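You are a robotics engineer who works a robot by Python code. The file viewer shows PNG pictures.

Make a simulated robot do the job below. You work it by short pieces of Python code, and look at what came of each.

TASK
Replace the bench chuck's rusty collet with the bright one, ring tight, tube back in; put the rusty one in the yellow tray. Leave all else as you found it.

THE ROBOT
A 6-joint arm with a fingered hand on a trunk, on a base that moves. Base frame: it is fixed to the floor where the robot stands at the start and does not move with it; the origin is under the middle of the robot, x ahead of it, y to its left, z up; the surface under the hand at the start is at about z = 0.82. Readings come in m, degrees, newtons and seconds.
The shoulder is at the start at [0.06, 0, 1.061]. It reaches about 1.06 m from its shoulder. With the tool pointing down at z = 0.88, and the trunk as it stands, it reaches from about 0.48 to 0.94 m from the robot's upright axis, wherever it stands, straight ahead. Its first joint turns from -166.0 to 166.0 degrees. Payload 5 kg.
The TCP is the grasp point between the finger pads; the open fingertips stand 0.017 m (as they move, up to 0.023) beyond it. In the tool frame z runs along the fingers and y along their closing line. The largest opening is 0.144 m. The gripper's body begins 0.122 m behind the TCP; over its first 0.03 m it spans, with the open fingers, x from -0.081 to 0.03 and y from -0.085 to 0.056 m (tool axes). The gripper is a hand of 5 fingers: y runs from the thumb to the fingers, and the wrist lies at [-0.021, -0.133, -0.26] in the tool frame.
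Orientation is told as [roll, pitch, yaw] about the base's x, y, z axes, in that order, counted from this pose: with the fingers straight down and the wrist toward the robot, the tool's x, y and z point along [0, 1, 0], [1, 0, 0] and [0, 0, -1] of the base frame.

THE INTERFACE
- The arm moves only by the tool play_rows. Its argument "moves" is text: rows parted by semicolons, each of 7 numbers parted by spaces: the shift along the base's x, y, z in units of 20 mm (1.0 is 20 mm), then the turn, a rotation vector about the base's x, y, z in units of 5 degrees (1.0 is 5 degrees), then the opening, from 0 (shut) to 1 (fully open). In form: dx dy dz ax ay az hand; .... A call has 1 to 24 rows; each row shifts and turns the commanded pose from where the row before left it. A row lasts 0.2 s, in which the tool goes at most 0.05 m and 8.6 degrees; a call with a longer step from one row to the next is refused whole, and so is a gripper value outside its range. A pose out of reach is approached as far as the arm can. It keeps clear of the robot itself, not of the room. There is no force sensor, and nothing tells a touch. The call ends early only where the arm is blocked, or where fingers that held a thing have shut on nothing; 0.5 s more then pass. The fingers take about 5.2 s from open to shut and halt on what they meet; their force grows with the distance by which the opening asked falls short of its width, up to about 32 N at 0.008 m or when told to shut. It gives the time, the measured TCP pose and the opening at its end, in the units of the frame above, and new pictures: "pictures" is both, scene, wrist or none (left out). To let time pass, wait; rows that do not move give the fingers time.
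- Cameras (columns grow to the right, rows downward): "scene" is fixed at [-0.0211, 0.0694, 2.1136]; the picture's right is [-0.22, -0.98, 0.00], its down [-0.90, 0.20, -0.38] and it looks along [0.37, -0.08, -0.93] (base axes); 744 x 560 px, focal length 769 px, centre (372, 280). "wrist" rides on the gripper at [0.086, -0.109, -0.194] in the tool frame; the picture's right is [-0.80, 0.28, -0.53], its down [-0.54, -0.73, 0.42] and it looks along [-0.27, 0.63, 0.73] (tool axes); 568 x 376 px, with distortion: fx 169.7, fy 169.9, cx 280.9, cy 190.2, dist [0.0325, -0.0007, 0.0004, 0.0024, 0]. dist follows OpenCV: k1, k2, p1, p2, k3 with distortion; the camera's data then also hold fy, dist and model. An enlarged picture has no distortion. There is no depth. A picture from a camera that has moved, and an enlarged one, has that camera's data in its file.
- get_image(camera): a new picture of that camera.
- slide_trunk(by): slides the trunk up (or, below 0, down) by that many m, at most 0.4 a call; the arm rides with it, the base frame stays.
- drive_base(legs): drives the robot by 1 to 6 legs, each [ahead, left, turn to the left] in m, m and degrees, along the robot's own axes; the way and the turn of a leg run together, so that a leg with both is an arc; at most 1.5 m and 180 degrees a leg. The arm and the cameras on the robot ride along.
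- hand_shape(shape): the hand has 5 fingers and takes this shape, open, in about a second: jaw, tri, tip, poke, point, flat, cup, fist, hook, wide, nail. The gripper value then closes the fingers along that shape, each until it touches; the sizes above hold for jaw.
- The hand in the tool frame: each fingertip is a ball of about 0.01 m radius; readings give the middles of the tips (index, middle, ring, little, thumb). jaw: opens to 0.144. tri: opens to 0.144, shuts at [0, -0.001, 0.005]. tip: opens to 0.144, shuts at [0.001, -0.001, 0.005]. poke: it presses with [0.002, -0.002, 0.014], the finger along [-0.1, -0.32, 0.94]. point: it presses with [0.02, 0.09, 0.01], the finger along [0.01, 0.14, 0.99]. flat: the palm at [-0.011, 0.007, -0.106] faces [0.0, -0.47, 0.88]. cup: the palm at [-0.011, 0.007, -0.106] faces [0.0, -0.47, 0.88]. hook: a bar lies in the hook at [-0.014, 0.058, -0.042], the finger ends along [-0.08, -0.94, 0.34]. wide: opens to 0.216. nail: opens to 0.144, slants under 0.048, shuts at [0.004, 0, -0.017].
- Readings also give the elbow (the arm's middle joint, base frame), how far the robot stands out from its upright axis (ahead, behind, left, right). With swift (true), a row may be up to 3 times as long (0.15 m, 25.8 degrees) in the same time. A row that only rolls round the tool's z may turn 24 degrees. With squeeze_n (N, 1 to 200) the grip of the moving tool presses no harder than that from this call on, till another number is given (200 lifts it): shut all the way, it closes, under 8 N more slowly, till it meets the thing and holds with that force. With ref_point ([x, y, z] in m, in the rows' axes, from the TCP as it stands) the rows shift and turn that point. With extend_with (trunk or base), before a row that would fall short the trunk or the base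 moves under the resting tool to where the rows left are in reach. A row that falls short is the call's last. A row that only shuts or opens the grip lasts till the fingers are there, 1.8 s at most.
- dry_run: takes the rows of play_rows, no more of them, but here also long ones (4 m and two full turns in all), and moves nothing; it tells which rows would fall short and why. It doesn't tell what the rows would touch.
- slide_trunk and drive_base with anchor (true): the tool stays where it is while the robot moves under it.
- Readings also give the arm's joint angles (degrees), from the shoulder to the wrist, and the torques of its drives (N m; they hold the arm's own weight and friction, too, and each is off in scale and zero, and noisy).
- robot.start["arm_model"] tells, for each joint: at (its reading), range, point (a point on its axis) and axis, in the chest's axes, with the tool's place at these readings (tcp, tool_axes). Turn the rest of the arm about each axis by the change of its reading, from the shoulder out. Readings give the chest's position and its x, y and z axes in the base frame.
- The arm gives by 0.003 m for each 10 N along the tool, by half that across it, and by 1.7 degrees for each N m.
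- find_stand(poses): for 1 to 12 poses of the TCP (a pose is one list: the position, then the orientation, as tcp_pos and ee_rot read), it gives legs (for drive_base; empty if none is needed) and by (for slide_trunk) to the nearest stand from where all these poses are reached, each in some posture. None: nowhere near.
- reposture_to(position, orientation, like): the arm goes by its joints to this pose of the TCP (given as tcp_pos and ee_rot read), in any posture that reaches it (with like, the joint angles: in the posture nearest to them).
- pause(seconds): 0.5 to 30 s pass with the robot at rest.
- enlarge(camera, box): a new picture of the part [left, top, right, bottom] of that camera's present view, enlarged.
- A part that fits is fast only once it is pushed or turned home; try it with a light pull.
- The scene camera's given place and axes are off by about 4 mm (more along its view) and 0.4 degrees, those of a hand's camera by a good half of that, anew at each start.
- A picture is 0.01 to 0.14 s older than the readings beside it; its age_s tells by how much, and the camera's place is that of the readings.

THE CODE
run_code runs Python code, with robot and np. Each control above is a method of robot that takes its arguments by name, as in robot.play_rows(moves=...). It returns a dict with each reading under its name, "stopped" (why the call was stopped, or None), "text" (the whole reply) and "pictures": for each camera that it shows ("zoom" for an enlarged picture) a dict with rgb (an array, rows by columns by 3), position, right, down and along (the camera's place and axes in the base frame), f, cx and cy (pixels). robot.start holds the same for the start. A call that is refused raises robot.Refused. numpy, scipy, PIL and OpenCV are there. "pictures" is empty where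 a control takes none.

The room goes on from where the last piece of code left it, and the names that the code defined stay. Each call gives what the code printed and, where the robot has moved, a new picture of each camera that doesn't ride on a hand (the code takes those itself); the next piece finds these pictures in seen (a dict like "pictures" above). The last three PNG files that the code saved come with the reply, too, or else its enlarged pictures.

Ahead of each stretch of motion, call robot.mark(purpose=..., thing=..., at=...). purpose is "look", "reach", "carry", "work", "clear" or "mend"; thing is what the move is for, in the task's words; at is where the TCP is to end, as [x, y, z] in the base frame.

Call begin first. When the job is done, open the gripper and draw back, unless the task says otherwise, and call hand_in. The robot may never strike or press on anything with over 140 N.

Request:
begin()

```text
The code runs in /workdir/runs/start0.
time_s: 0.0
tcp_pos: [0.3634, -0.3542, 1.0549]
ee_rot: [0.0, 0.0, 0.0]
finger_gap: 0.144
shape: jaw
fingertips: [[0.0091, 0.0811, 0.0048], [-0.0162, 0.0817, 0.0058], [-0.0394, 0.0832, 0.0002], [-0.0615, 0.0794, -0.0267], [0.0, -0.083, 0.002]]
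joint angles: [65.5, -4.4, 0.0, 114.1, 19.9, 70.2, -102.1]
joint torques: [1.26, -17.48, 0.31, -15.9, 2.26, 0.58, -0.1]
elbow: [0.0661, -0.0111, 1.4166]
trunk travel left (down, up): [-0.47, 0.12]
robot x, y, heading: [-0.0016, 0.0001, -0.4]
stands out: [0.472, 0.319, 0.319, 0.442]
chest position: [0.0006, -0.0002, 1.0598]
chest axes: [[1.0, 0.0, -0.0001], [0.0, 1.0, 0.0005], [0.0001, -0.0005, 1.0]]
at 0 s; pictures: scene
```

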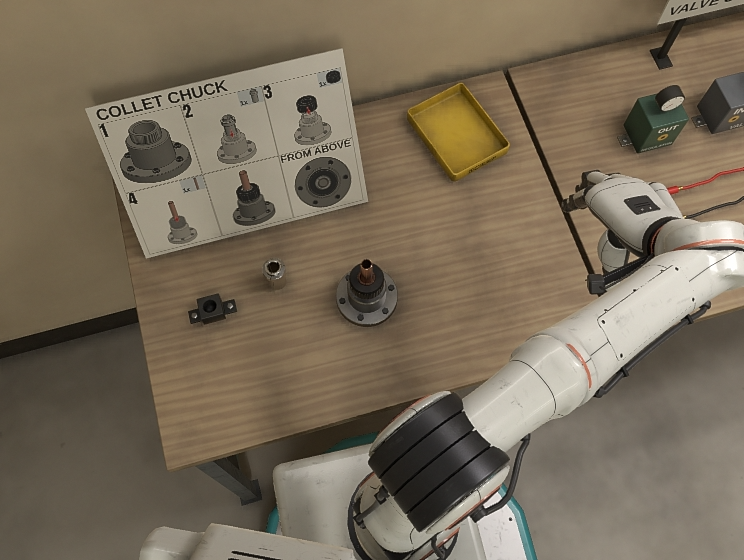

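```python
from PIL import Image
print({k:v for k,v in robot.start.items() if k not in('pictures',)})
def zoom(cam, box, name):
    r=robot.enlarge(camera=cam, box=box)
    p=r['pictures']['zoom']
    Image.fromarray(p['rgb']).save(name)
    return p
z1=zoom('scene',[80,40,380,265],'a.png')
z2=zoom('scene',[310,245,430,335],'b.png')
z3=zoom('scene',[180,245,300,335],'c.png')
print({k:v for k,v in z2.items() if k!='rgb'}, z2['rgb'].shape)
```

```text
{'stopped': None, 'text': 'time_s: 0.0\ntcp_pos: [0.3634, -0.3542, 1.0549]\nee_rot: [0.0, 0.0, 0.0]\nfinger_gap: 0.144\nshape: jaw\nfingertips: [[0.0091, 0.0811, 0.0048], [-0.0162, 0.0817, 0.0058], [-0.0394, 0.0832, 0.0002], [-0.0615, 0.0794, -0.0267], [0.0, -0.083, 0.002]]\njoint angles: [65.5, -4.4, 0.0, 114.1, 19.9, 70.2, -102.1]\njoint torques: [1.26, -17.48, 0.31, -15.9, 2.26, 0.58, -0.1]\nelbow: [0.0661, -0.0111, 1.4166]\ntrunk travel left (down, up): [-0.47, 0.12]\nrobot x, y, heading: [-0.0016, 0.0001, -0.4]\nstands out: [0.472, 0.319, 0.319, 0.442]\nchest position: [0.0006, -0.0002, 1.0598]\nchest axes: [[1.0, 0.0, -0.0001], [0.0, 1.0, 0.0005], [0.0001, -0.0005, 1.0]]', 'time_s': 0.0, 'tcp_pos': [0.3634, -0.3542, 1.0549], 'ee_rot': [0.0, 0.0, 0.0], 'finger_gap': 0.144, 'shape': 'jaw', 'fingertips': [[0.0091, 0.0811, 0.0048], [-0.0162, 0.0817, 0.0058], [-0.0394, 0.0832, 0.0002], [-0.0615, 0.0794, -0.0267], [0.0, -0.083, 0.002]], 'joint angles': [65.5, -4.4, 0.0, 114.1, 19.9, 70.2, -102.1], 'joint torques': [1.26, -17.48, 0.31, -15.9, 2.26, 0.58, -0.1], 'elbow': [0.0661, -0.0111, 1.4166], 'trunk travel left (down, up)': [-0.47, 0.12], 'robot x, y, heading': [-0.0016, 0.0001, -0.4], 'stands out': [0.472, 0.319, 0.319, 0.442], 'chest position': [0.0006, -0.0002, 1.0598], 'chest axes': [[1.0, 0.0, -0.0001], [0.0, 1.0, 0.0005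], [0.0001, -0.0005, 1.0]], 'arm_model': {'at': [65.51, -4.4, 0.0, 114.09, 19.93, 70.2, -102.09], 'range': [[-164.0, 164.0], [-84.0, 118.0], [0.0, 0.0], [2.0, 147.0], [-164.0, 164.0], [-164.0, 164.0], [-172.0, 172.0]], 'point': [[0.0599, 0.0004, -0.1714], [0.0599, 0.0005, 0.0003], [0.0565, 0.0079, 0.1061], [0.0647, -0.0102, 0.3559], [0.1214, -0.1347, 0.3486], [0.2304, -0.3738, 0.2547], [0.2724, -0.3738, 0.1988]], 'axis': [[0.0001, -0.0005, -1.0], [0.91, 0.4146, -0.0001], [0.0, 0.0, 0.0], [0.91, 0.4146, -0.0001], [0.3904, -0.8569, -0.3365], [0.9773, -0.1815, 0.1095], [0.6012, -0.0006, -0.7991]], 'slides': [False, False, False, False, False, False, False], 'tcp': [0.3635, -0.3526, -0.0056], 'tool_axes': [[0.0002, 1.0, -0.0006], [1.0, -0.0002, -0.0007], [-0.0007, -0.0006, -1.0]]}}
{'position': array([-0.0211,  0.0694,  2.1136]), 'right': array([-0.2186, -0.9758,  0.    ]), 'down': array([-0.9037,  0.2025, -0.3772]), 'along': array([ 0.3681, -0.0825, -0.9261]), 'f': 4769.6, 'cx': 384.4, 'cy': 218.0, 'age_s': 0.041} (560, 744, 3)
at 0 s; pictures: a.png, b.png, c.png
```

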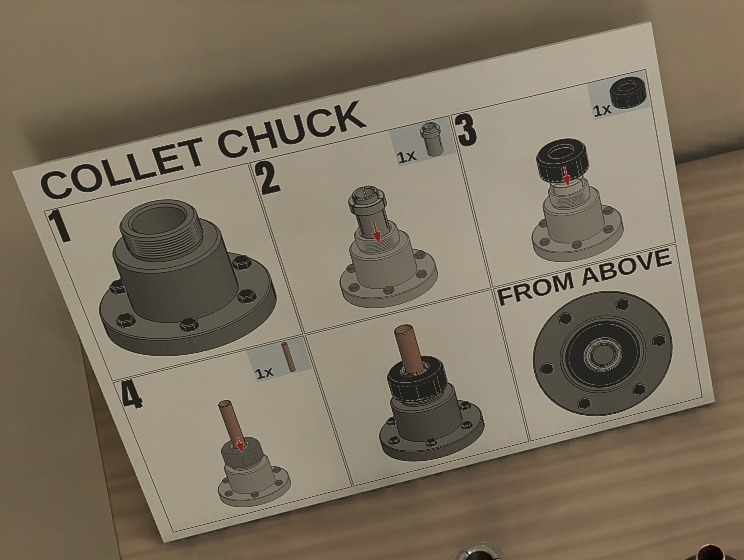

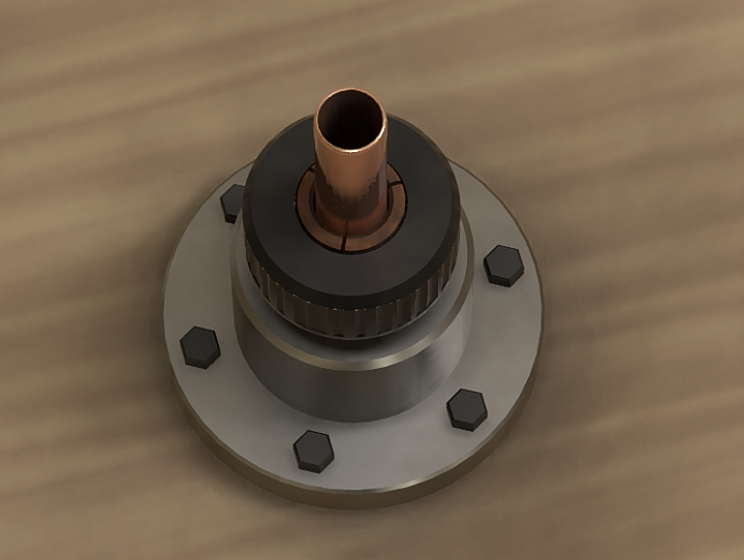

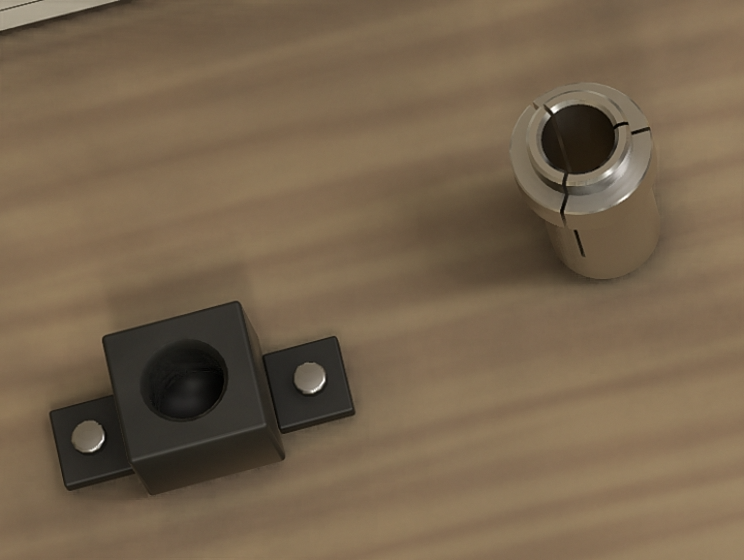

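```python
z4=zoom('scene',[180,80,300,170],'a.png')
z5=zoom('scene',[255,60,375,150],'b.png')
z6=zoom('scene',[120,160,300,260],'c.png')
```

```text
at 0 s; pictures: a.png, b.png, c.png
```

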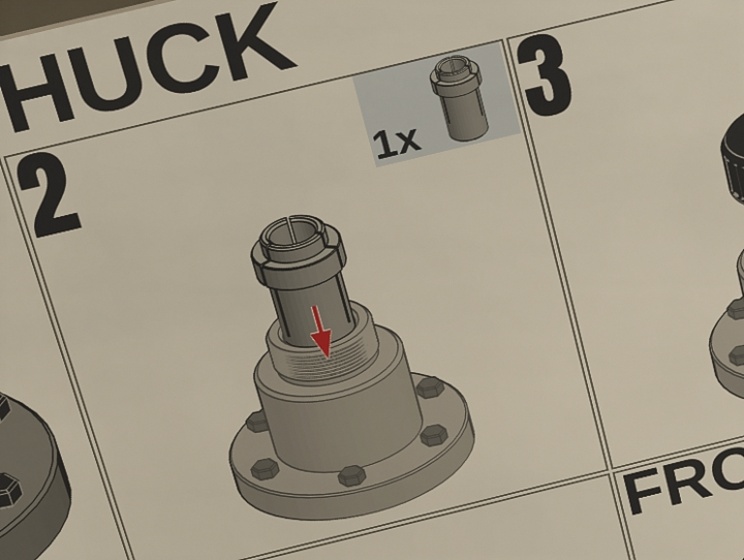

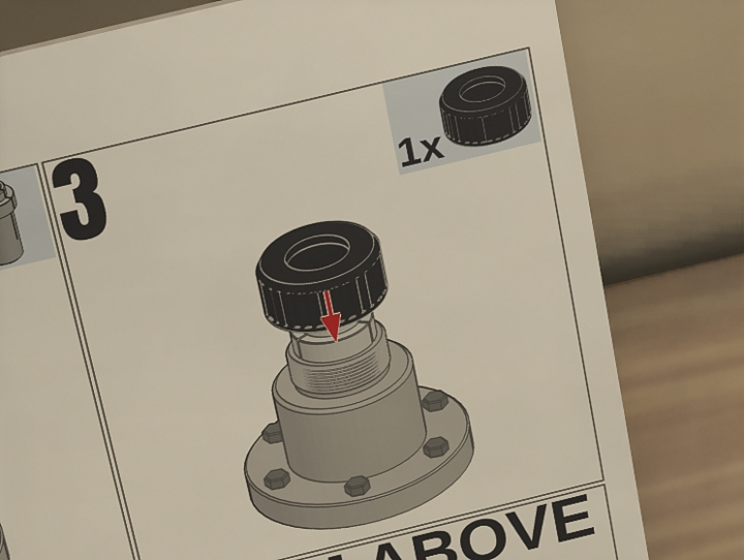

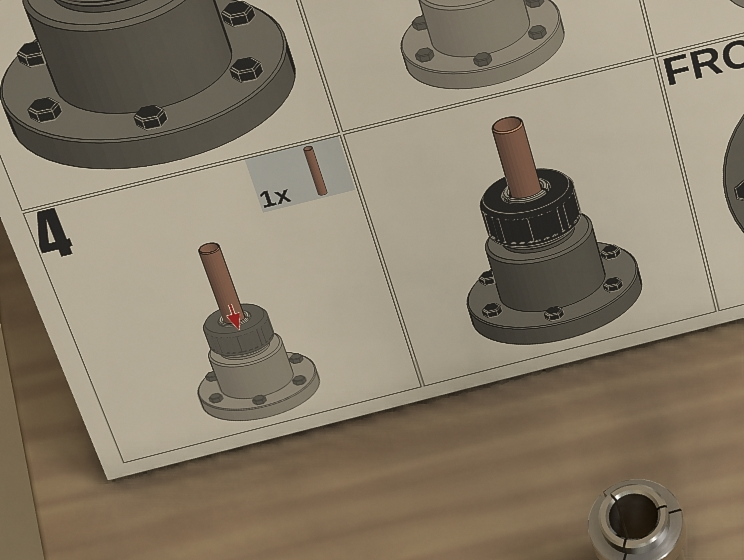

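```python
import cv2
from scipy.spatial.transform import Rotation as Rot
from scipy.optimize import least_squares
def ray(p,u,v):
    if 'dist' in p and p.get('dist') is not None:
        K=np.array([[p['f'],0,p['cx']],[0,p.get('fy',p['f']),p['cy']],[0,0,1.]])
        x,y=cv2.undistortPoints(np.array([[[u,v]]],float),K,np.array(p['dist'],float))[0,0]
    else:
        x=(u-p['cx'])/p['f']; y=(v-p['cy'])/p['f']
    d=np.array(p['along'])+x*np.array(p['right'])+y*np.array(p['down'])
    return np.array(p['position']),d/np.linalg.norm(d)
def onz(p,u,v,z):
    o,d=ray(p,u,v); return o+d*(z-o[2])/d[2]
def proj(p,X):
    X=np.atleast_2d(X)-np.array(p['position'])
    c=np.stack([X@np.array(p['right']),X@np.array(p['down']),X@np.array(p['along'])],1)
    if 'dist' in p and p.get('dist') is not None:
        K=np.array([[p['f'],0,p['cx']],[0,p.get('fy',p['f']),p['cy']],[0,0,1.]])
        return cv2.projectPoints(c,np.zeros(3),np.zeros(3),K,np.array(p['dist'],float))[0][:,0]
    return np.stack([p['cx']+p['f']*c[:,0]/c[:,2],p['cy']+p['f']*c[:,1]/c[:,2]],1)
def circ(c,r,n=90):
    a=np.linspace(0,2*np.pi,n); return np.stack([c[0]+r*np.cos(a),c[1]+r*np.sin(a),np.full(n,c[2])],1)
def draw(p,curves,name=None,s=1,col=(0,255,0)):
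    im=cv2.resize(p['rgb'],None,fx=s,fy=s,interpolation=cv2.INTER_CUBIC).copy()
    for c in curves:
        q=(proj(p,c)+0.5)*s-0.5
        for a in q: 
            if abs(a).max()<1e4: cv2.circle(im,(int(round(a[0])),int(round(a[1]))),1 if len(q)>1 else 3,col,-1)
    if name: Image.fromarray(im).save(name)
    return im
np.set_printoptions(precision=4,suppress=True)
# flange
print('flange bottom front',onz(z2,353,508,0.82))
for z in (0.83,0.832,0.834): print(z,onz(z2,164,316,z),onz(z2,543,316,z),onz(z2,353,492,z))
def big(p,name,s=2):
    Image.fromarray(cv2.resize(p['rgb'],None,fx=s,fy=s,interpolation=cv2.INTER_CUBIC)).save(name)
big(z2,'a.png');big(z3,'b.png')
z7=zoom('scene',[395,70,535,190],'c.png')
```

```text
flange bottom front [ 0.4077 -0.0175  0.82  ]
0.83 [0.4732 0.0237 0.83  ] [ 0.4493 -0.0829  0.83  ] [ 0.4091 -0.0179  0.83  ]
0.832 [0.4725 0.0238 0.832 ] [ 0.4486 -0.0826  0.832 ] [ 0.4084 -0.0177  0.832 ]
0.834 [0.4717 0.0238 0.834 ] [ 0.4479 -0.0824  0.834 ] [ 0.4077 -0.0176  0.834 ]
at 0 s; pictures: a.png, b.png, c.png
```

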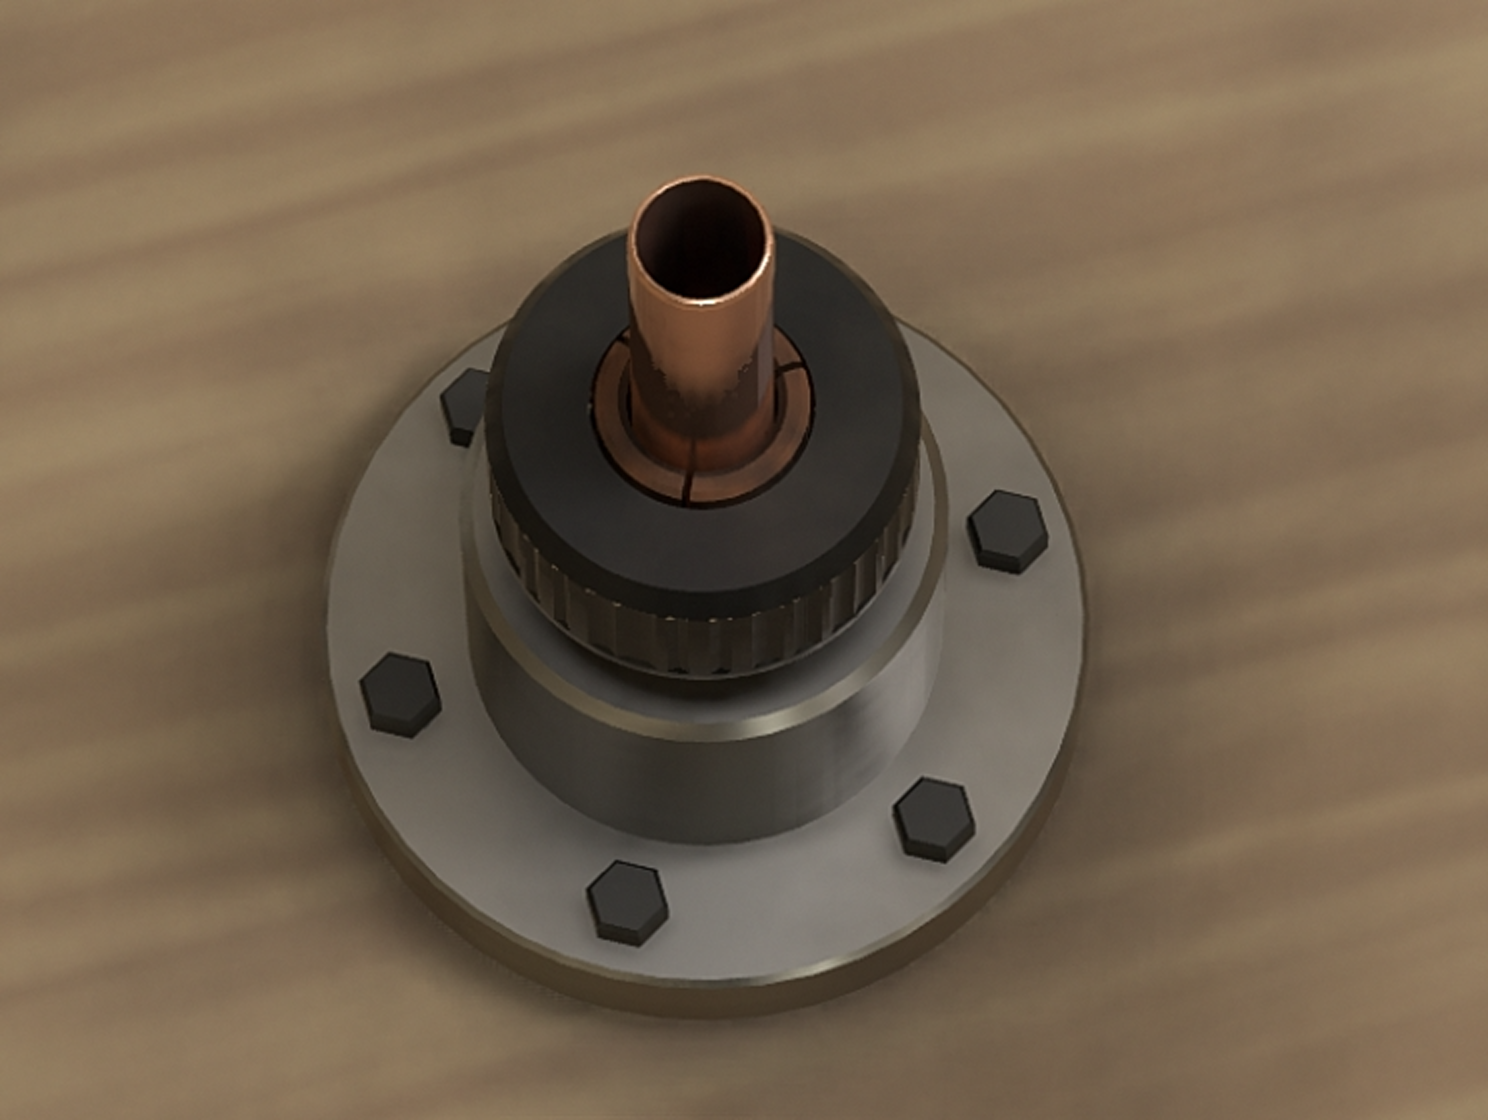

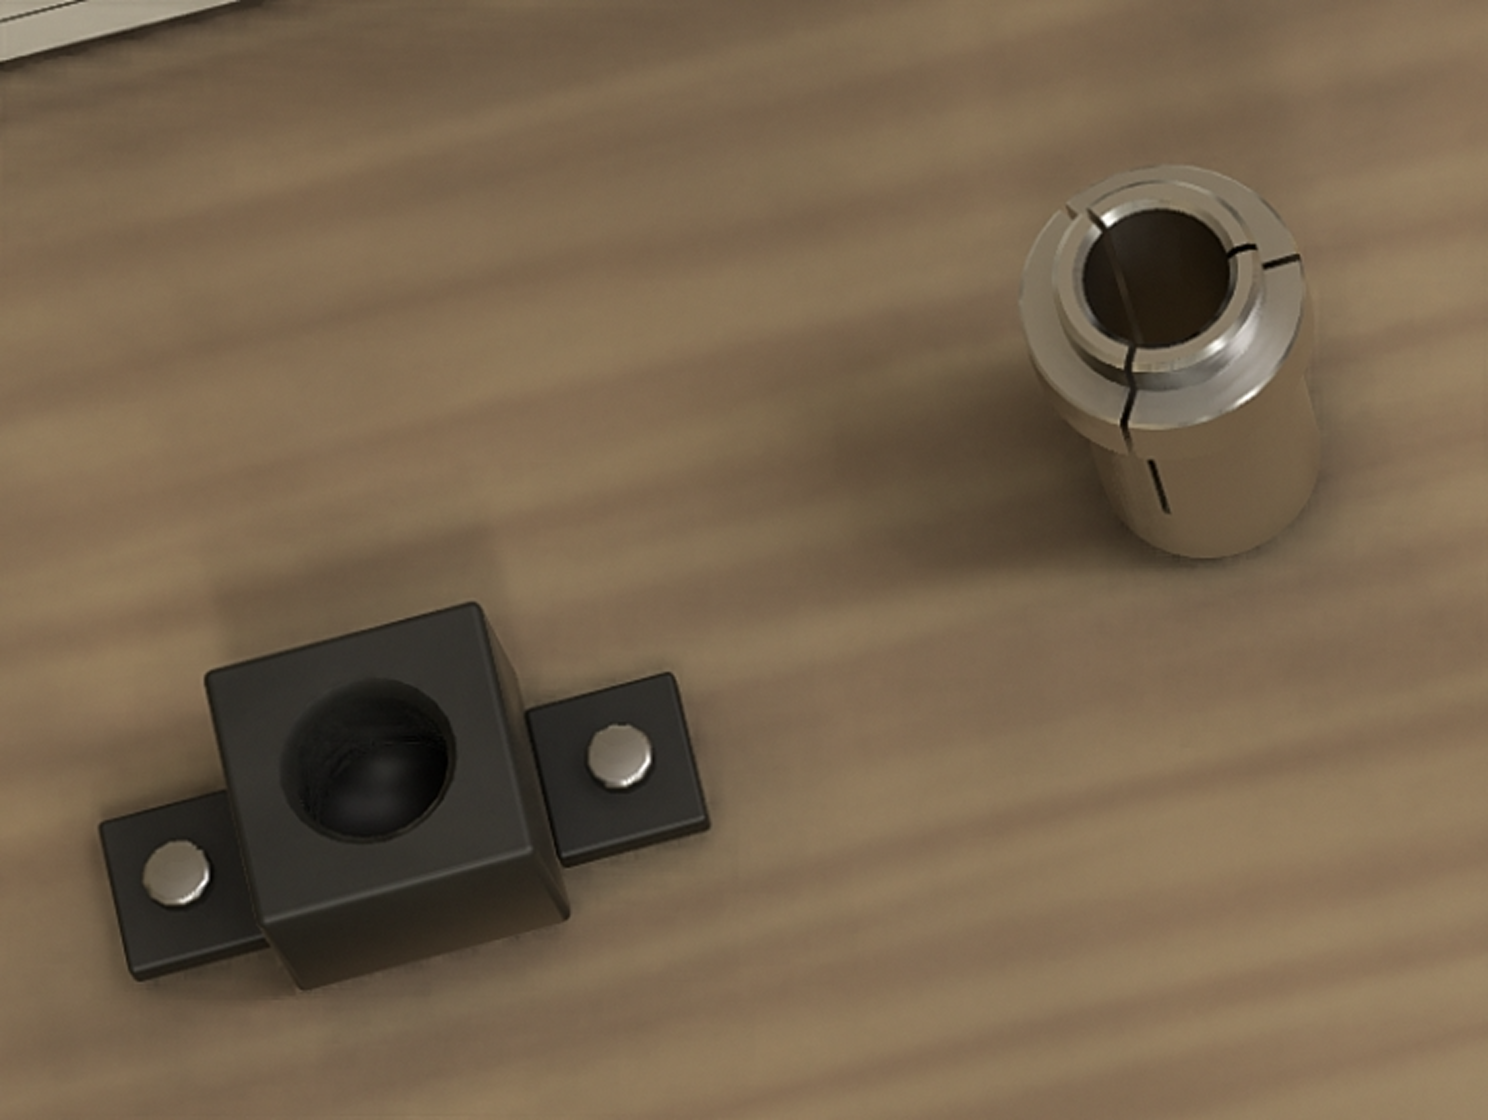

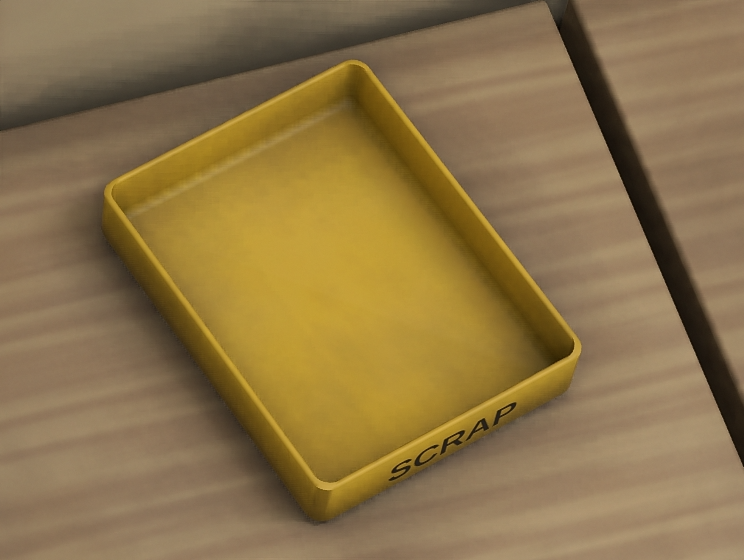

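```python
def fitc(p,pts,z,s=2):
    P=np.array([onz(p,(u+.5)/s-.5,(v+.5)/s-.5,z) for u,v in pts])
    f=lambda x: np.hypot(P[:,0]-x[0],P[:,1]-x[1])-x[2]
    r=least_squares(f,[P[:,0].mean(),P[:,1].mean(),0.02]); return r.x
def fitz(p,pts,xy,s=2,z0=0.88):
    def f(x):
        P=np.array([onz(p,(u+.5)/s-.5,(v+.5)/s-.5,x[0]) for u,v in pts])
        return np.hypot(P[:,0]-xy[0],P[:,1]-xy[1])-x[1]
    r=least_squares(f,[z0,0.02]); return r.x, np.abs(r.fun).max()
fl=[(327,630),(1087,620),(706,988),(400,835),(1000,850),(420,395),(980,385)]
c=fitc(z2,fl,0.833);print('flange',c)
xy=c[:2]
print('body base',fitz(z2,[(706,845),(490,715),(920,715),(590,815),(820,815)],xy))
print('body top',fitz(z2,[(706,742),(461,520),(948,515),(560,695),(850,695)],xy))
print('ring top outer',fitz(z2,[(703,618),(486,415),(921,415),(560,565),(850,565)],xy))
print('ring top face',fitz(z2,[(703,592),(502,405),(903,405)],xy))
print('ring hole',fitz(z2,[(702,508),(591,405),(815,405)],xy))
print('ring bottom',fitz(z2,[(703,680),(489,478),(918,478),(570,638),(835,638)],xy))
print('tube top',fitz(z2,[(701,176),(701,306),(628,241),(774,241)],xy))
cb=fitc(z3,[(1205,558),(1321,455),(1095,465),(1130,530),(1285,528)],0.82);print('collet bottom',cb)
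print('collar top',fitz(z3,[(1020,300),(1305,290),(1163,165),(1160,429)],cb[:2]))
print('collar bot',fitz(z3,[(1130,456),(1060,417),(1314,325)],cb[:2]))
print('nose top',fitz(z3,[(1055,275),(1260,272),(1157,181),(1157,371)],cb[:2]))
print('bore',fitz(z3,[(1083,278),(1232,278),(1157,209),(1157,348)],cb[:2]))
for uv in [(303,991),(570,916)]: print('block bottom',onz(z3,uv[0]/2,uv[1]/2,0.82))
for z in (0.845,0.85,0.855):
    print(z,[onz(z3,u/2,v/2,z) for u,v in [(262,922),(533,850),(205,672),(480,601)]])
print('hole',fitc(z3,[(281,765),(457,755),(372,677),(365,843)],0.85))
print('tray',[onz(z7,u,v,0.845) for u,v in [(103,188),(358,58),(584,350),(322,492)]],onz(z7,318,523,0.82))
w=robot.get_image(camera='wrist')['pictures']['wrist'];big(w,'a.png');print({k:v for k,v in w.items() if k!='rgb'})
zh=zoom('scene',[545,150,725,310],'b.png')
```

```text
flange [ 0.4614 -0.0295  0.0546]
body base (array([0.8343, 0.0339]), np.float64(0.00018884655267207423))
body top (array([0.8766, 0.034 ]), np.float64(0.0002225329831658171))
ring top outer (array([0.9127, 0.0296]), np.float64(0.00033350790176744916))
ring top face (array([0.916 , 0.0272]), np.float64(4.824350337644806e-06))
ring hole (array([0.9164, 0.0152]), np.float64(6.726966724288769e-05))
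ring bottom (array([0.8889, 0.0297]), np.float64(9.96394216283697e-05))
tube top (array([0.9342, 0.0178]), np.float64(0.010875042197548158))
collet bottom [0.5281 0.1221 0.0165]
collar top (array([0.8784, 0.0201]), np.float64(0.0002297910629697024))
collar bot (array([0.8674, 0.0203]), np.float64(2.695102286908585e-05))
nose top (array([0.8857, 0.0144]), np.float64(0.0003590881947465284))
bore (array([0.8848, 0.0105]), np.float64(0.000276803416899056))
block bottom [0.4744 0.2629 0.82  ]
block bottom [0.4773 0.224  0.82  ]
0.845 [array([0.4763, 0.2634, 0.845 ]), array([0.4786, 0.2246, 0.845 ]), array([0.5154, 0.2662, 0.845 ]), array([0.5176, 0.2264, 0.845 ])]
0.85 [array([0.4743, 0.2626, 0.85  ]), array([0.4766, 0.224 , 0.85  ]), array([0.5133, 0.2654, 0.85  ]), array([0.5155, 0.2258, 0.85  ])]
0.855 [array([0.4723, 0.2619, 0.855 ]), array([0.4746, 0.2234, 0.855 ]), array([0.5112, 0.2646, 0.855 ]), array([0.5133, 0.2252, 0.855 ])]
hole [0.4952 0.2446 0.0124]
tray [array([ 0.8179, -0.1895,  0.845 ]), array([ 0.858, -0.311,  0.845]), array([ 0.6979, -0.3638,  0.845 ]), array([ 0.6569, -0.2415,  0.845 ])] [ 0.6566 -0.2423  0.82  ]
{'position': array([ 0.2544, -0.265 ,  1.2485]), 'right': array([ 0.2859, -0.7968,  0.5322]), 'down': array([-0.7264, -0.5425, -0.422 ]), 'along': array([ 0.625, -0.266, -0.734]), 'f': 169.7, 'cx': 280.9, 'cy': 190.2, 'fy': 169.9, 'dist': array([ 0.0325, -0.0007,  0.0004,  0.0024,  0.    ]), 'model': 'radial', 'age_s': 0.024}
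at 0 s; pictures: a.png, b.png
```

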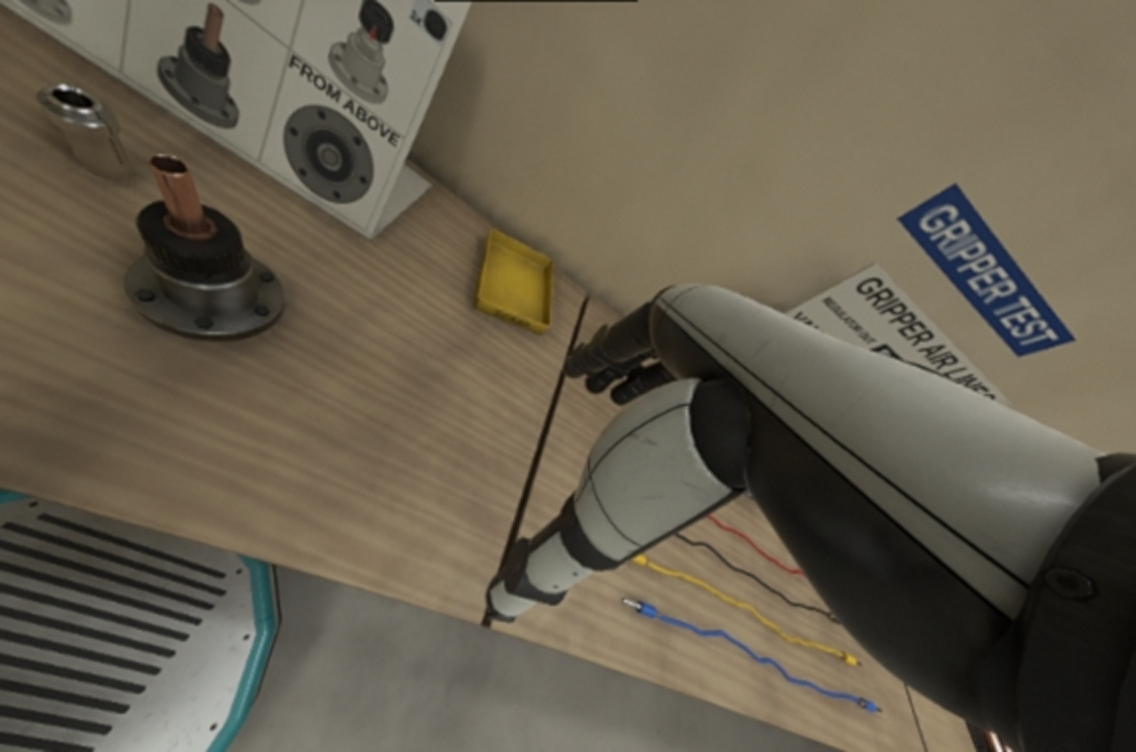

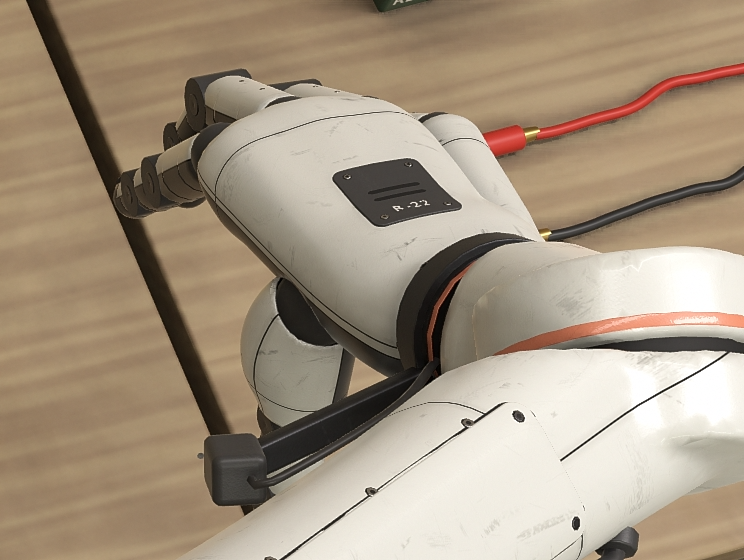

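```python
print('tube top',fitz(z2,[(701,176),(701,306),(628,241),(774,241)],xy,z0=0.975))
w1=zoom('wrist',[20,60,190,180],'a.png')
w2=zoom('wrist',[0,30,100,100],'b.png')
print(w1['rgb'].shape,{k:v for k,v in w1.items() if k!='rgb'})
CH=np.array([0.4614,-0.0295])
def chuck(c,z0=0.82): 
    return [circ([*c,z0+h],r) for h,r in [(0,0.0546),(0.013,0.0546),(0.0566,0.034),(0.0927,0.0296),(0.096,0.0152),(0.0689,0.0297),(0.156,0.0095)]]
draw(w1,chuck(CH),'a.png',2)
draw(w2,[circ([0.5281,0.1221,z],r) for z,r in[(0.82,0.0165),(0.8784,0.0201),(0.8857,0.0144)]],'b.png',2);
```

```text
tube top (array([0.9722, 0.0094]), np.float64(0.00030809868184669686))
(377, 568, 3) {'position': array([ 0.2544, -0.265 ,  1.2485]), 'right': array([ 0.2859, -0.7968,  0.5322]), 'down': array([-0.7264, -0.5425, -0.422 ]), 'along': array([ 0.625, -0.266, -0.734]), 'f': 544.5, 'cx': 823.4, 'cy': 407.8, 'age_s': 0.024}
at 0 s; pictures: a.png, b.png
```

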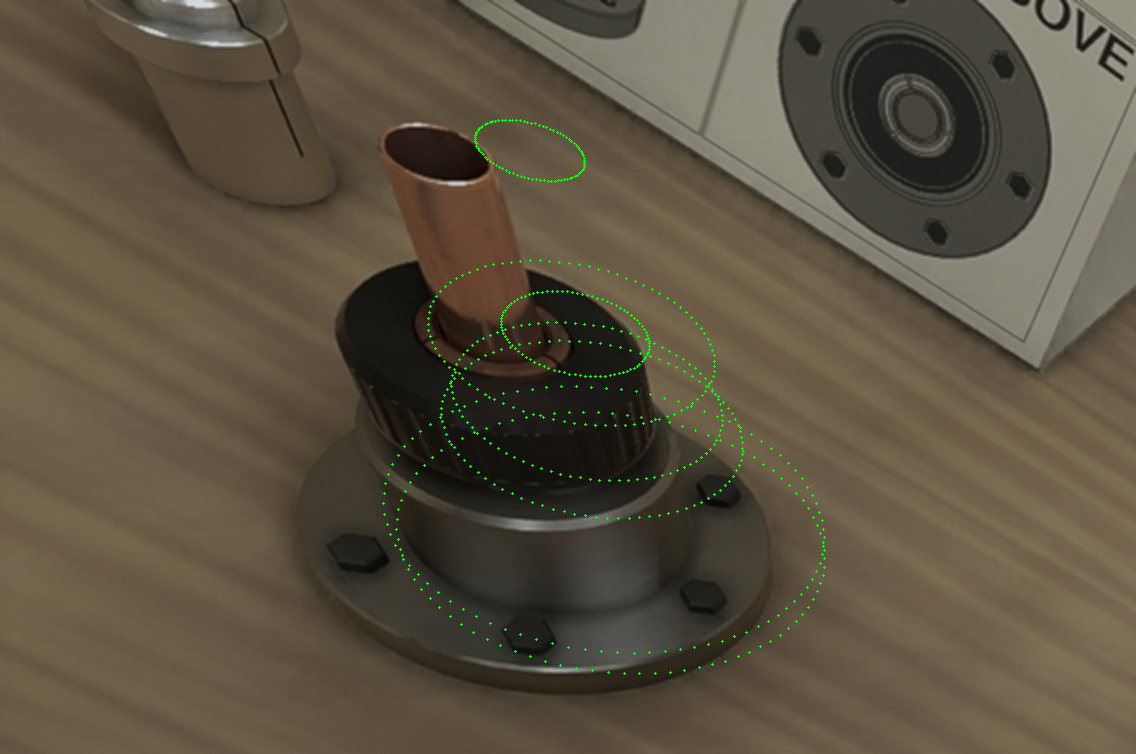

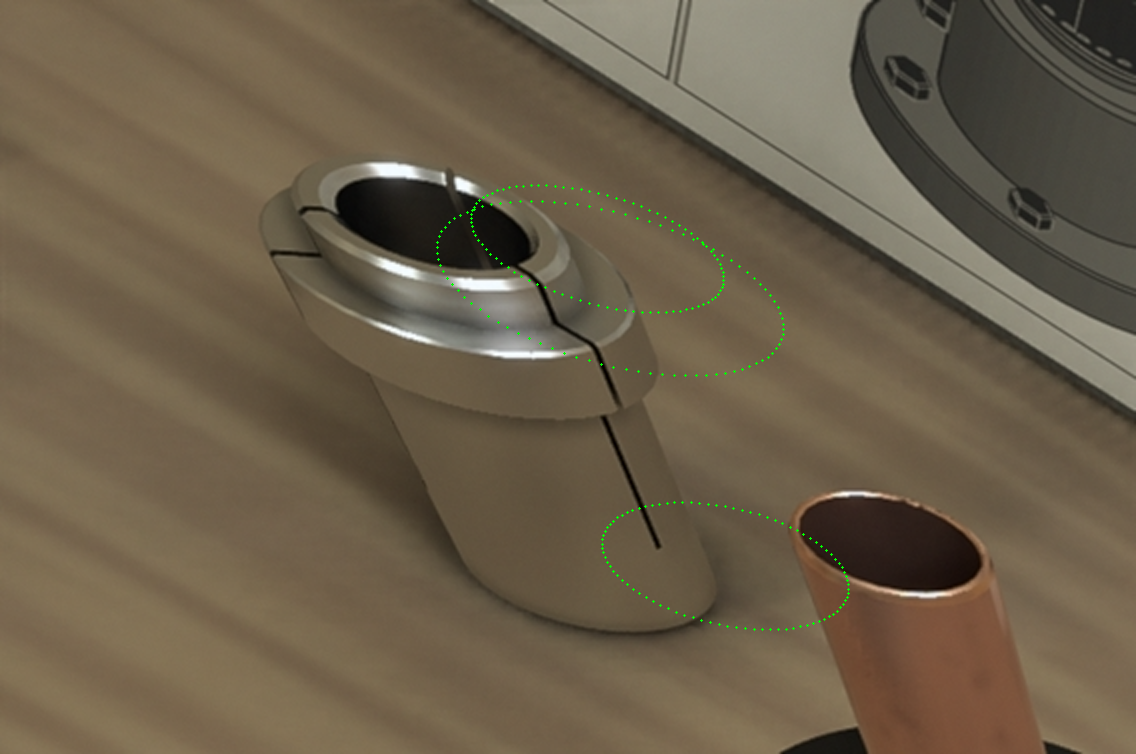

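```python
am=robot.start['arm_model']
R0=np.array([[0,1,0],[1,0,0],[0,0,-1.]]).T
def Rtool(rpy): return Rot.from_euler('xyz',rpy,degrees=True).as_matrix()@R0
def fk(q,all=False):
    R=np.eye(3);t=np.zeros(3);pts=[]
    for i in range(7):
        a=np.array(am['axis'][i]);p=np.array(am['point'][i])
        pts.append(R@p+t)
        if np.linalg.norm(a)<.5: continue
        Ri=Rot.from_rotvec(a/np.linalg.norm(a)*np.radians(q[i]-am['at'][i])).as_matrix()
        t=t+R@(p-Ri@p);R=R@Ri
    P=R@np.array(am['tcp'])+t;RR=R@np.array(am['tool_axes']).T
    return (P,RR,np.array(pts)) if all else (P,RR)
idx=[0,1,3,4,5,6]
lo=np.array([am['range'][i][0] for i in idx]);hi=np.array([am['range'][i][1] for i in idx])
def ik(P,R,q0,chest):
    def f(x):
        q=np.zeros(7);q[idx]=x;p,r=fk(q)
        return np.r_[(p+chest-P)*1000,Rot.from_matrix(r@R.T).as_rotvec()*300]
    s=least_squares(f,np.clip(np.array(q0)[idx],lo+.01,hi-.01),bounds=(lo,hi));q=np.zeros(7);q[idx]=s.x
    return q,np.linalg.norm(s.fun)
np.set_printoptions(precision=4,suppress=True,linewidth=160)
for chest in ([0,0,1.06],[-0.15,0,1.06]):
    print('chest',chest)
    P=np.array([0.455,-0.02,0.905])
    qc,e=ik(P,Rtool([0,0,0]),[3,0,0,120,0,70,-90],np.array(chest))
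    for sg in (1,-1):
        q=qc
        for y in range(0,181,20):
            q,e=ik(P,Rtool([0,0,sg*y]),q,np.array(chest));print(sg*y,q.round(0),round(e,1))
            if e>5:break
print(robot.find_stand(poses=[[0.455,-0.02,0.905,0,0,y] for y in(-60,-30,0,30,60,90,120)])['text'])
```

```text
chest [0, 0, 1.06]
0 [  9. -16.   0. 147.  19.  17. -34.] 8.5
0 [  9. -16.   0. 147.  19.  17. -34.] 8.5
chest [-0.15, 0, 1.06]
0 [  6.   7.   0. 125.  13.  14. -25.] 0.0
20 [ 11.  10.   0. 121.  42.  28. -80.] 0.0
40 [  15.   15.    0.  114.   39.   46. -104.] 0.0
60 [  16.   21.    0.  105.   29.   63. -122.] 0.0
80 [  16.   28.    0.   95.   18.   80. -138.] 0.0
100 [  14.   34.    0.   85.    5.   96. -155.] 0.0
120 [  11.   39.    0.   76.   -9.  110. -172.] 4.0
140 [   4.   37.    0.   79.  -16.  106. -172.] 70.3
0 [  6.   7.   0. 125.  13.  14. -25.] 0.0
-20 [ -1.   7.   0. 125. -48.  21.  53.] 0.0
-40 [ -7.   9.   0. 121. -62.  39.  77.] 0.0
-60 [-10.  14.   0. 115. -64.  57.  88.] 0.0
-80 [-12.  20.   0. 106. -63.  74.  95.] 0.0
-100 [-12.  27.   0.  96. -62.  90. 100.] 0.0
-120 [-10.  33.   0.  86. -60. 105. 105.] 0.0
-140 [ -7.  39.   0.  77. -59. 118. 111.] 0.0
-160 [ -4.  44.   0.  70. -56. 129. 119.] 0.0
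-180 [ -0.  46.   0.  65. -50. 134. 130.] 0.0
legs: []
by: -0.1
at 0 s; pictures: scene
```

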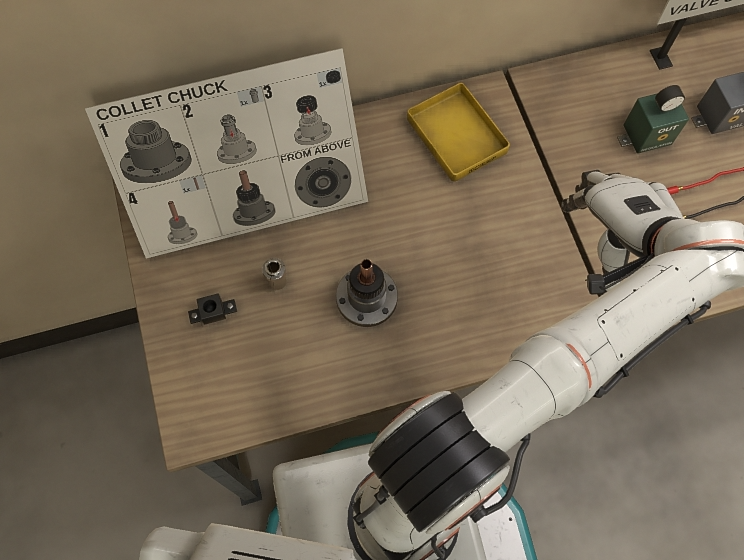

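```python
cam=np.array([-0.0211,0.0694,2.1136])
def clear(pts,P):
    # distance of sight line from arm segments
    L=cam+(P-cam)*np.linspace(0,1,200)[:,None];o=[]
    for a,b in [(3,4),(4,5),(5,6)]:
        S=pts[a]+(pts[b]-pts[a])*np.linspace(0,1,20)[:,None]
        o.append(np.linalg.norm(L[:,None]-S[None],axis=2).min())
    return np.round(o,3)
for chest in ([0,0,1.06],[0,0,0.96],[0,0,0.88]):
    print('chest',chest)
    P=np.array([0.455,-0.02,0.905])
    qc,e=ik(P,Rtool([0,0,60]),[16,21,0,105,29,63,-122],np.array(chest))
    for sg in (1,-1):
        q=qc
        for y in range(0,221,20):
            q,e=ik(P,Rtool([0,0,60+sg*y]),q,np.array(chest));print(60+sg*y,q.round(0),round(e,1),clear(fk(q,True)[2]+chest,P))
            if e>5:break
S=robot.start['pictures']['scene']
print('sign bottom',onz(S,146,258,0.82),onz(S,368,202,0.82),'table edge',onz(S,168,468,0.82),onz(S,470,385,0.82))
def tri(a,b):
    A=np.zeros((3,3));B=np.zeros(3)
    for o,d in (a,b):
        M=np.eye(3)-np.outer(d,d);A+=M;B+=M@o
    return np.linalg.solve(A,B)
for z in(1.0,1.05,1.1):print(z,onz(S,86,108,z),onz(S,342,49,z))
print('tube top tri',tri(ray(z2,350,120),ray(w1,218.5,77)))
print('collet top tri',tri(ray(z3,578.5,138),ray(w2,215,112)))
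```

```text
chest [0, 0, 1.06]
60 [  23.    1.    0.  131.   31.   63. -131.] 0.0 [0.099 0.098 0.115]
80 [  22.    8.    0.  123.   20.   76. -146.] 0.0 [0.092 0.093 0.133]
100 [  19.   14.    0.  116.    8.   88. -161.] 0.0 [0.081 0.091 0.147]
120 [  14.   18.    0.  110.   -4.   96. -172.] 10.2 [0.063 0.083 0.153]
60 [  23.    1.    0.  131.   31.   63. -131.] 0.0 [0.099 0.098 0.115]
40 [  22.   -6.    0.  139.   41.   48. -114.] 0.0 [0.112 0.099 0.092]
20 [ 17. -12.   0. 145.  46.  31. -90.] 0.0 [0.134 0.085 0.066]
0 [  9. -16.   0. 147.  19.  17. -34.] 8.5 [0.145 0.046 0.038]
chest [0, 0, 0.96]
60 [  23.   -7.    0.  124.   20.   76. -123.] 0.0 [0.131 0.106 0.115]
80 [  22.   -0.    0.  117.   11.   90. -142.] 0.0 [0.106 0.099 0.133]
100 [  19.    6.    0.  110.    0.  103. -159.] 0.0 [0.087 0.086 0.147]
120 [  13.   10.    0.  104.  -11.  111. -172.] 17.1 [0.063 0.063 0.15 ]
60 [  23.   -7.    0.  124.   20.   76. -123.] 0.0 [0.131 0.106 0.115]
40 [  22.  -15.    0.  131.   25.   61. -101.] 0.0 [0.163 0.104 0.092]
20 [ 17. -22.   0. 137.  23.  46. -72.] 0.0 [0.198 0.085 0.066]
0 [  9. -27.   0. 141.   2.  35. -26.] 0.0 [0.224 0.05  0.038]
-20 [ -1. -28.   0. 141. -33.  39.  26.] 0.0 [0.226 0.029 0.013]
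-40 [-10. -24.   0. 138. -54.  55.  58.] 0.0 [0.203 0.051 0.027]
-60 [-15. -17.   0. 133. -62.  71.  76.] 0.0 [0.164 0.072 0.056]
-80 [-17.  -9.   0. 126. -64.  87.  87.] 0.0 [0.123 0.074 0.083]
-100 [-16.  -2.   0. 118. -64. 100.  95.] 0.0 [0.087 0.066 0.106]
-120 [-13.   5.   0. 111. -62. 111. 103.] 0.0 [0.057 0.052 0.126]
-140 [-10.  10.   0. 105. -59. 121. 111.] 0.0 [0.034 0.034 0.142]
-160 [ -5.  14.   0. 100. -55. 128. 120.] 0.0 [0.015 0.019 0.153]
chest [0, 0, 0.88]
60 [  23.  -11.    0.  116.   13.   88. -119.] 0.0 [0.161 0.109 0.115]
80 [  22.   -4.    0.  109.    5.  102. -140.] 0.0 [0.129 0.103 0.133]
100 [  19.    3.    0.  102.   -7.  116. -160.] 0.0 [0.101 0.089 0.147]
120 [  12.    6.    0.   98.  -17.  122. -172.] 28.1 [0.073 0.06  0.143]
60 [  23.  -11.    0.  116.   13.   88. -119.] 0.0 [0.161 0.109 0.115]
40 [ 22. -19.   0. 123.  17.  73. -96.] 0.0 [0.198 0.106 0.092]
20 [ 17. -26.   0. 128.  13.  59. -66.] 0.0 [0.235 0.085 0.066]
0 [  9. -30.   0. 131.  -5.  50. -26.] 0.0 [0.261 0.05  0.038]
-20 [ -1. -31.   0. 132. -32.  53.  16.] 0.0 [0.264 0.029 0.013]
-40 [-10. -27.   0. 129. -52.  67.  45.] 0.0 [0.241 0.051 0.027]
-60 [-15. -20.   0. 124. -62.  83.  63.] 0.0 [0.203 0.075 0.056]
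-80 [-17. -13.   0. 118. -67.  99.  74.] 0.0 [0.16  0.08  0.083]
-100 [-16.  -5.   0. 110. -70. 113.  83.] 0.0 [0.121 0.073 0.106]
-120 [-13.   2.   0. 103. -71. 126.  90.] 0.0 [0.086 0.06  0.126]
-140 [-10.   7.   0.  97. -71. 138.  96.] 0.0 [0.056 0.042 0.142]
-160 [ -5.  11.   0.  92. -70. 148. 104.] 0.0 [0.029 0.021 0.153]
sign bottom [0.6264 0.3498 0.82  ] [ 0.6504 -0.0733  0.82  ] table edge [0.2396 0.3562 0.82  ] [ 0.2659 -0.1677  0.82  ]
1.0 [0.8407 0.3803 1.    ] [ 0.8666 -0.0748  1.    ]
1.05 [0.802  0.3663 1.05  ] [ 0.8268 -0.0683  1.05  ]
1.1 [0.7633 0.3524 1.1   ] [ 0.7869 -0.0618  1.1   ]
tube top tri [ 0.4502 -0.0267  0.9809]
collet top tri [0.5146 0.1231 0.8961]
at 0 s; pictures: none, as the robot has not moved
```

```python
views=[]
def tiles():
    out=[]
    for box in [(0,0,190,126),(170,0,360,126),(0,110,190,236),(170,110,360,236),(0,220,190,346),(170,220,360,346),(340,0,530,126)]:
        out.append(robot.enlarge(camera='wrist',box=list(box))['pictures']['zoom'])
    return out
last=robot.start
def record(tag):
    w=robot.get_image(camera='wrist')['pictures']['wrist']
    v=dict(tag=tag,w=w,t=tiles(),P=np.array(last['tcp_pos']),R=Rtool(last['ee_rot']),r=last);views.append(v);return v
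record('start')
def show(r):
    print({k:r.get(k) for k in('stopped','time_s','tcp_pos','ee_rot','finger_gap','joint angles','joint torques')});print('  tips',r.get('fingertips'))
cmd=dict(P=np.array(last['tcp_pos']),R=Rtool([0,0,0]),g=1.0)
def rows_for(poses):
    P,R=cmd['P'].copy(),cmd['R'].copy();out=[]
    for p,r,g in poses:
        d=np.round((p-P)/0.02,4);a=np.round(np.degrees(Rot.from_matrix(r@R.T).as_rotvec())/5,4)
        out.append(' '.join('%.4f'%x for x in[*d,*a,g]));P=P+d*0.02;R=Rot.from_rotvec(np.radians(a*5)).as_matrix()@R
    return '; '.join(out),P,R
def play(poses,quiet=False,**kw):
    global last
    for i in range(0,len(poses),24):
        s,P,R=rows_for(poses[i:i+24])
        last=robot.play_rows(moves=s,**kw);cmd.update(P=P,R=R,g=poses[i:i+24][-1][2])
        if last['stopped']: print(last['text']);break
    if not quiet: show(last);print('  cmd',cmd['P'],'err mm',((np.array(last['tcp_pos'])-cmd['P'])*1000).round(1))
    return last
def seg(a,b,n=None,v=0.03,w=7.5,ease=True):
    rv=Rot.from_matrix(b[1]@a[1].T).as_rotvec();k=1.35 if ease else 1
    if n is None: n=max(1,int(np.ceil(k*np.linalg.norm(b[0]-a[0])/v)),int(np.ceil(k*np.degrees(np.linalg.norm(rv))/w)))
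    t=np.arange(1,n+1)/n;s=(0.3*t+0.7*(3*t*t-2*t**3)) if ease else t
    return [(a[0]+(b[0]-a[0])*x,Rot.from_rotvec(rv*x).as_matrix()@a[1],a[2]+(b[2]-a[2])*y) for x,y in zip(s,t)]
def cur(): return (cmd['P'].copy(),cmd['R'].copy(),cmd['g'])
def pose(P,yaw,g): return (np.array(P,float),Rtool([0,0,yaw]),g)
robot.mark(purpose='reach',thing='tube',at=[0.452,-0.028,0.96])
last=robot.slide_trunk(by=-0.11,anchor=True);show(last)
last=robot.hand_shape(shape='tri');show(last)
play(seg(cur(),pose([0.42,-0.14,1.05],45,0.7),n=12))
v=record('way1');big(v['w'],'a.png')
```

```text
{'stopped': None, 'time_s': 2.1, 'tcp_pos': [0.3638, -0.3537, 1.0554], 'ee_rot': [0.0, -0.1, 0.0], 'finger_gap': 0.144, 'joint angles': [65.4, -6.5, 0.0, 100.7, 10.2, 85.6, -97.2], 'joint torques': [1.15, -16.54, 0.4, -16.46, 2.34, 0.42, -0.07]}
  tips [[0.0091, 0.0811, 0.0048], [-0.0162, 0.0817, 0.0058], [-0.0394, 0.0832, 0.0002], [-0.0615, 0.0794, -0.0267], [0.0, -0.083, 0.002]]
{'stopped': None, 'time_s': 3.0, 'tcp_pos': [0.3637, -0.3538, 1.055], 'ee_rot': [0.0, -0.1, -0.1], 'finger_gap': 0.1422, 'joint angles': [65.4, -6.5, 0.0, 100.8, 10.3, 85.4, -97.2], 'joint torques': [1.16, -17.16, 0.21, -16.31, 2.38, 0.31, -0.14]}
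  tips [[0.0117, 0.0815, 0.0055], [-0.0135, 0.0824, 0.0063], [-0.0358, -0.009, -0.075], [-0.0525, -0.0116, -0.0809], [0.0, -0.083, 0.002]]
{'stopped': None, 'time_s': 5.9, 'tcp_pos': [0.4194, -0.1381, 1.0489], 'ee_rot': [0.0, 0.2, 44.9], 'finger_gap': 0.1031, 'joint angles': [41.3, -12.4, 0.0, 107.0, 5.6, 101.3, -121.1], 'joint torques': [1.44, -12.91, 0.36, -15.63, 2.58, 1.34, -0.12]}
  tips [[0.011, 0.0628, 0.0056], [-0.0131, 0.06, 0.0065], [-0.0347, -0.0101, -0.0786], [-0.0501, -0.013, -0.0888], [0.0, -0.0614, 0.0041]]
  cmd [ 0.42 -0.14  1.05] err mm [-0.6  1.9 -1.1]
at 6 s; pictures: scene, a.png
```

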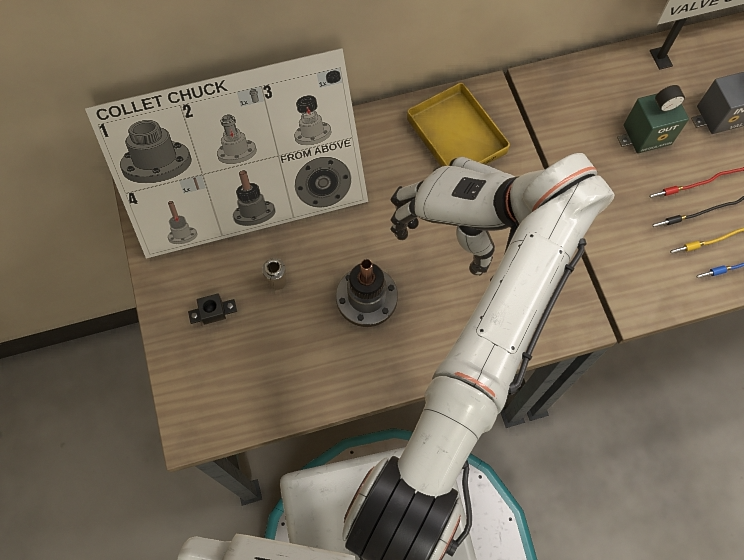

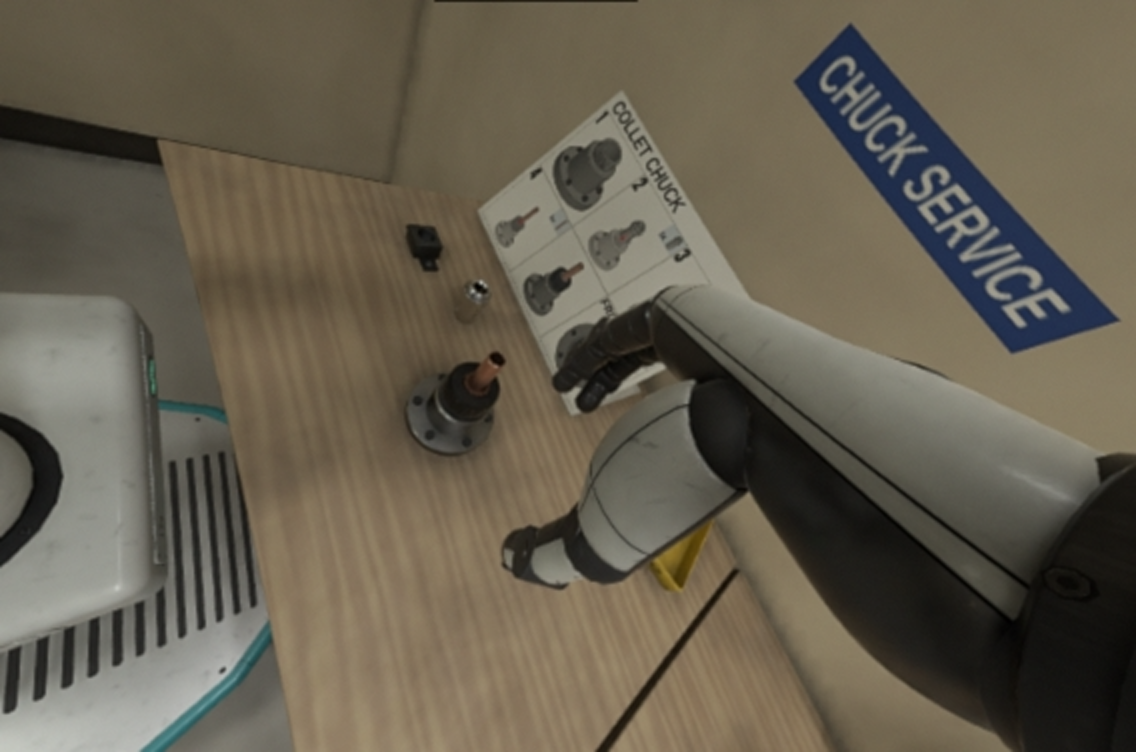

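```python
def zat(camn,X,half=48,name=None,s=2):
    p=robot.get_image(camera=camn)['pictures'][camn]
    u,v=proj(p,np.array(X))[0];H,W=p['rgb'].shape[:2]
    hv=half*H/W
    u=min(max(u,half),W-half);v=min(max(v,hv),H-hv)
    z=robot.enlarge(camera=camn,box=[int(round(u-half)),int(round(v-hv)),int(round(u+half)),int(round(v+hv))])['pictures']['zoom']
    if name: big(z,name,s)
    return z
v['chuck']=zat('wrist',[0.45,-0.027,0.9],56,'a.png')
v['hold']=zat('wrist',[0.5,0.175,0.85],52,'b.png')
play(seg(cur(),pose([0.45,-0.027,1.025],80,0.42),n=8))
v=record('above');v['chuck']=zat('wrist',[0.45,-0.027,0.94],75,'c.png');v['hold']=zat('wrist',[0.5,0.175,0.85],60)
```

```text
{'stopped': None, 'time_s': 8.0, 'tcp_pos': [0.4513, -0.0258, 1.025], 'ee_rot': [-0.2, 0.1, 80.1], 'finger_gap': 0.0578, 'joint angles': [22.4, -5.0, 0.0, 103.4, 0.3, 110.3, -140.8], 'joint torques': [1.58, -16.32, 0.33, -14.47, 2.43, 1.8, -0.15]}
  tips [[0.0122, 0.0383, 0.0049], [-0.0129, 0.0381, 0.0052], [-0.0351, -0.0095, -0.0797], [-0.0514, -0.0103, -0.0894], [-0.0006, -0.0386, 0.004]]
  cmd [ 0.45  -0.027  1.025] err mm [1.3 1.2 0. ]
at 8 s; pictures: scene, a.png, b.png, c.png
```

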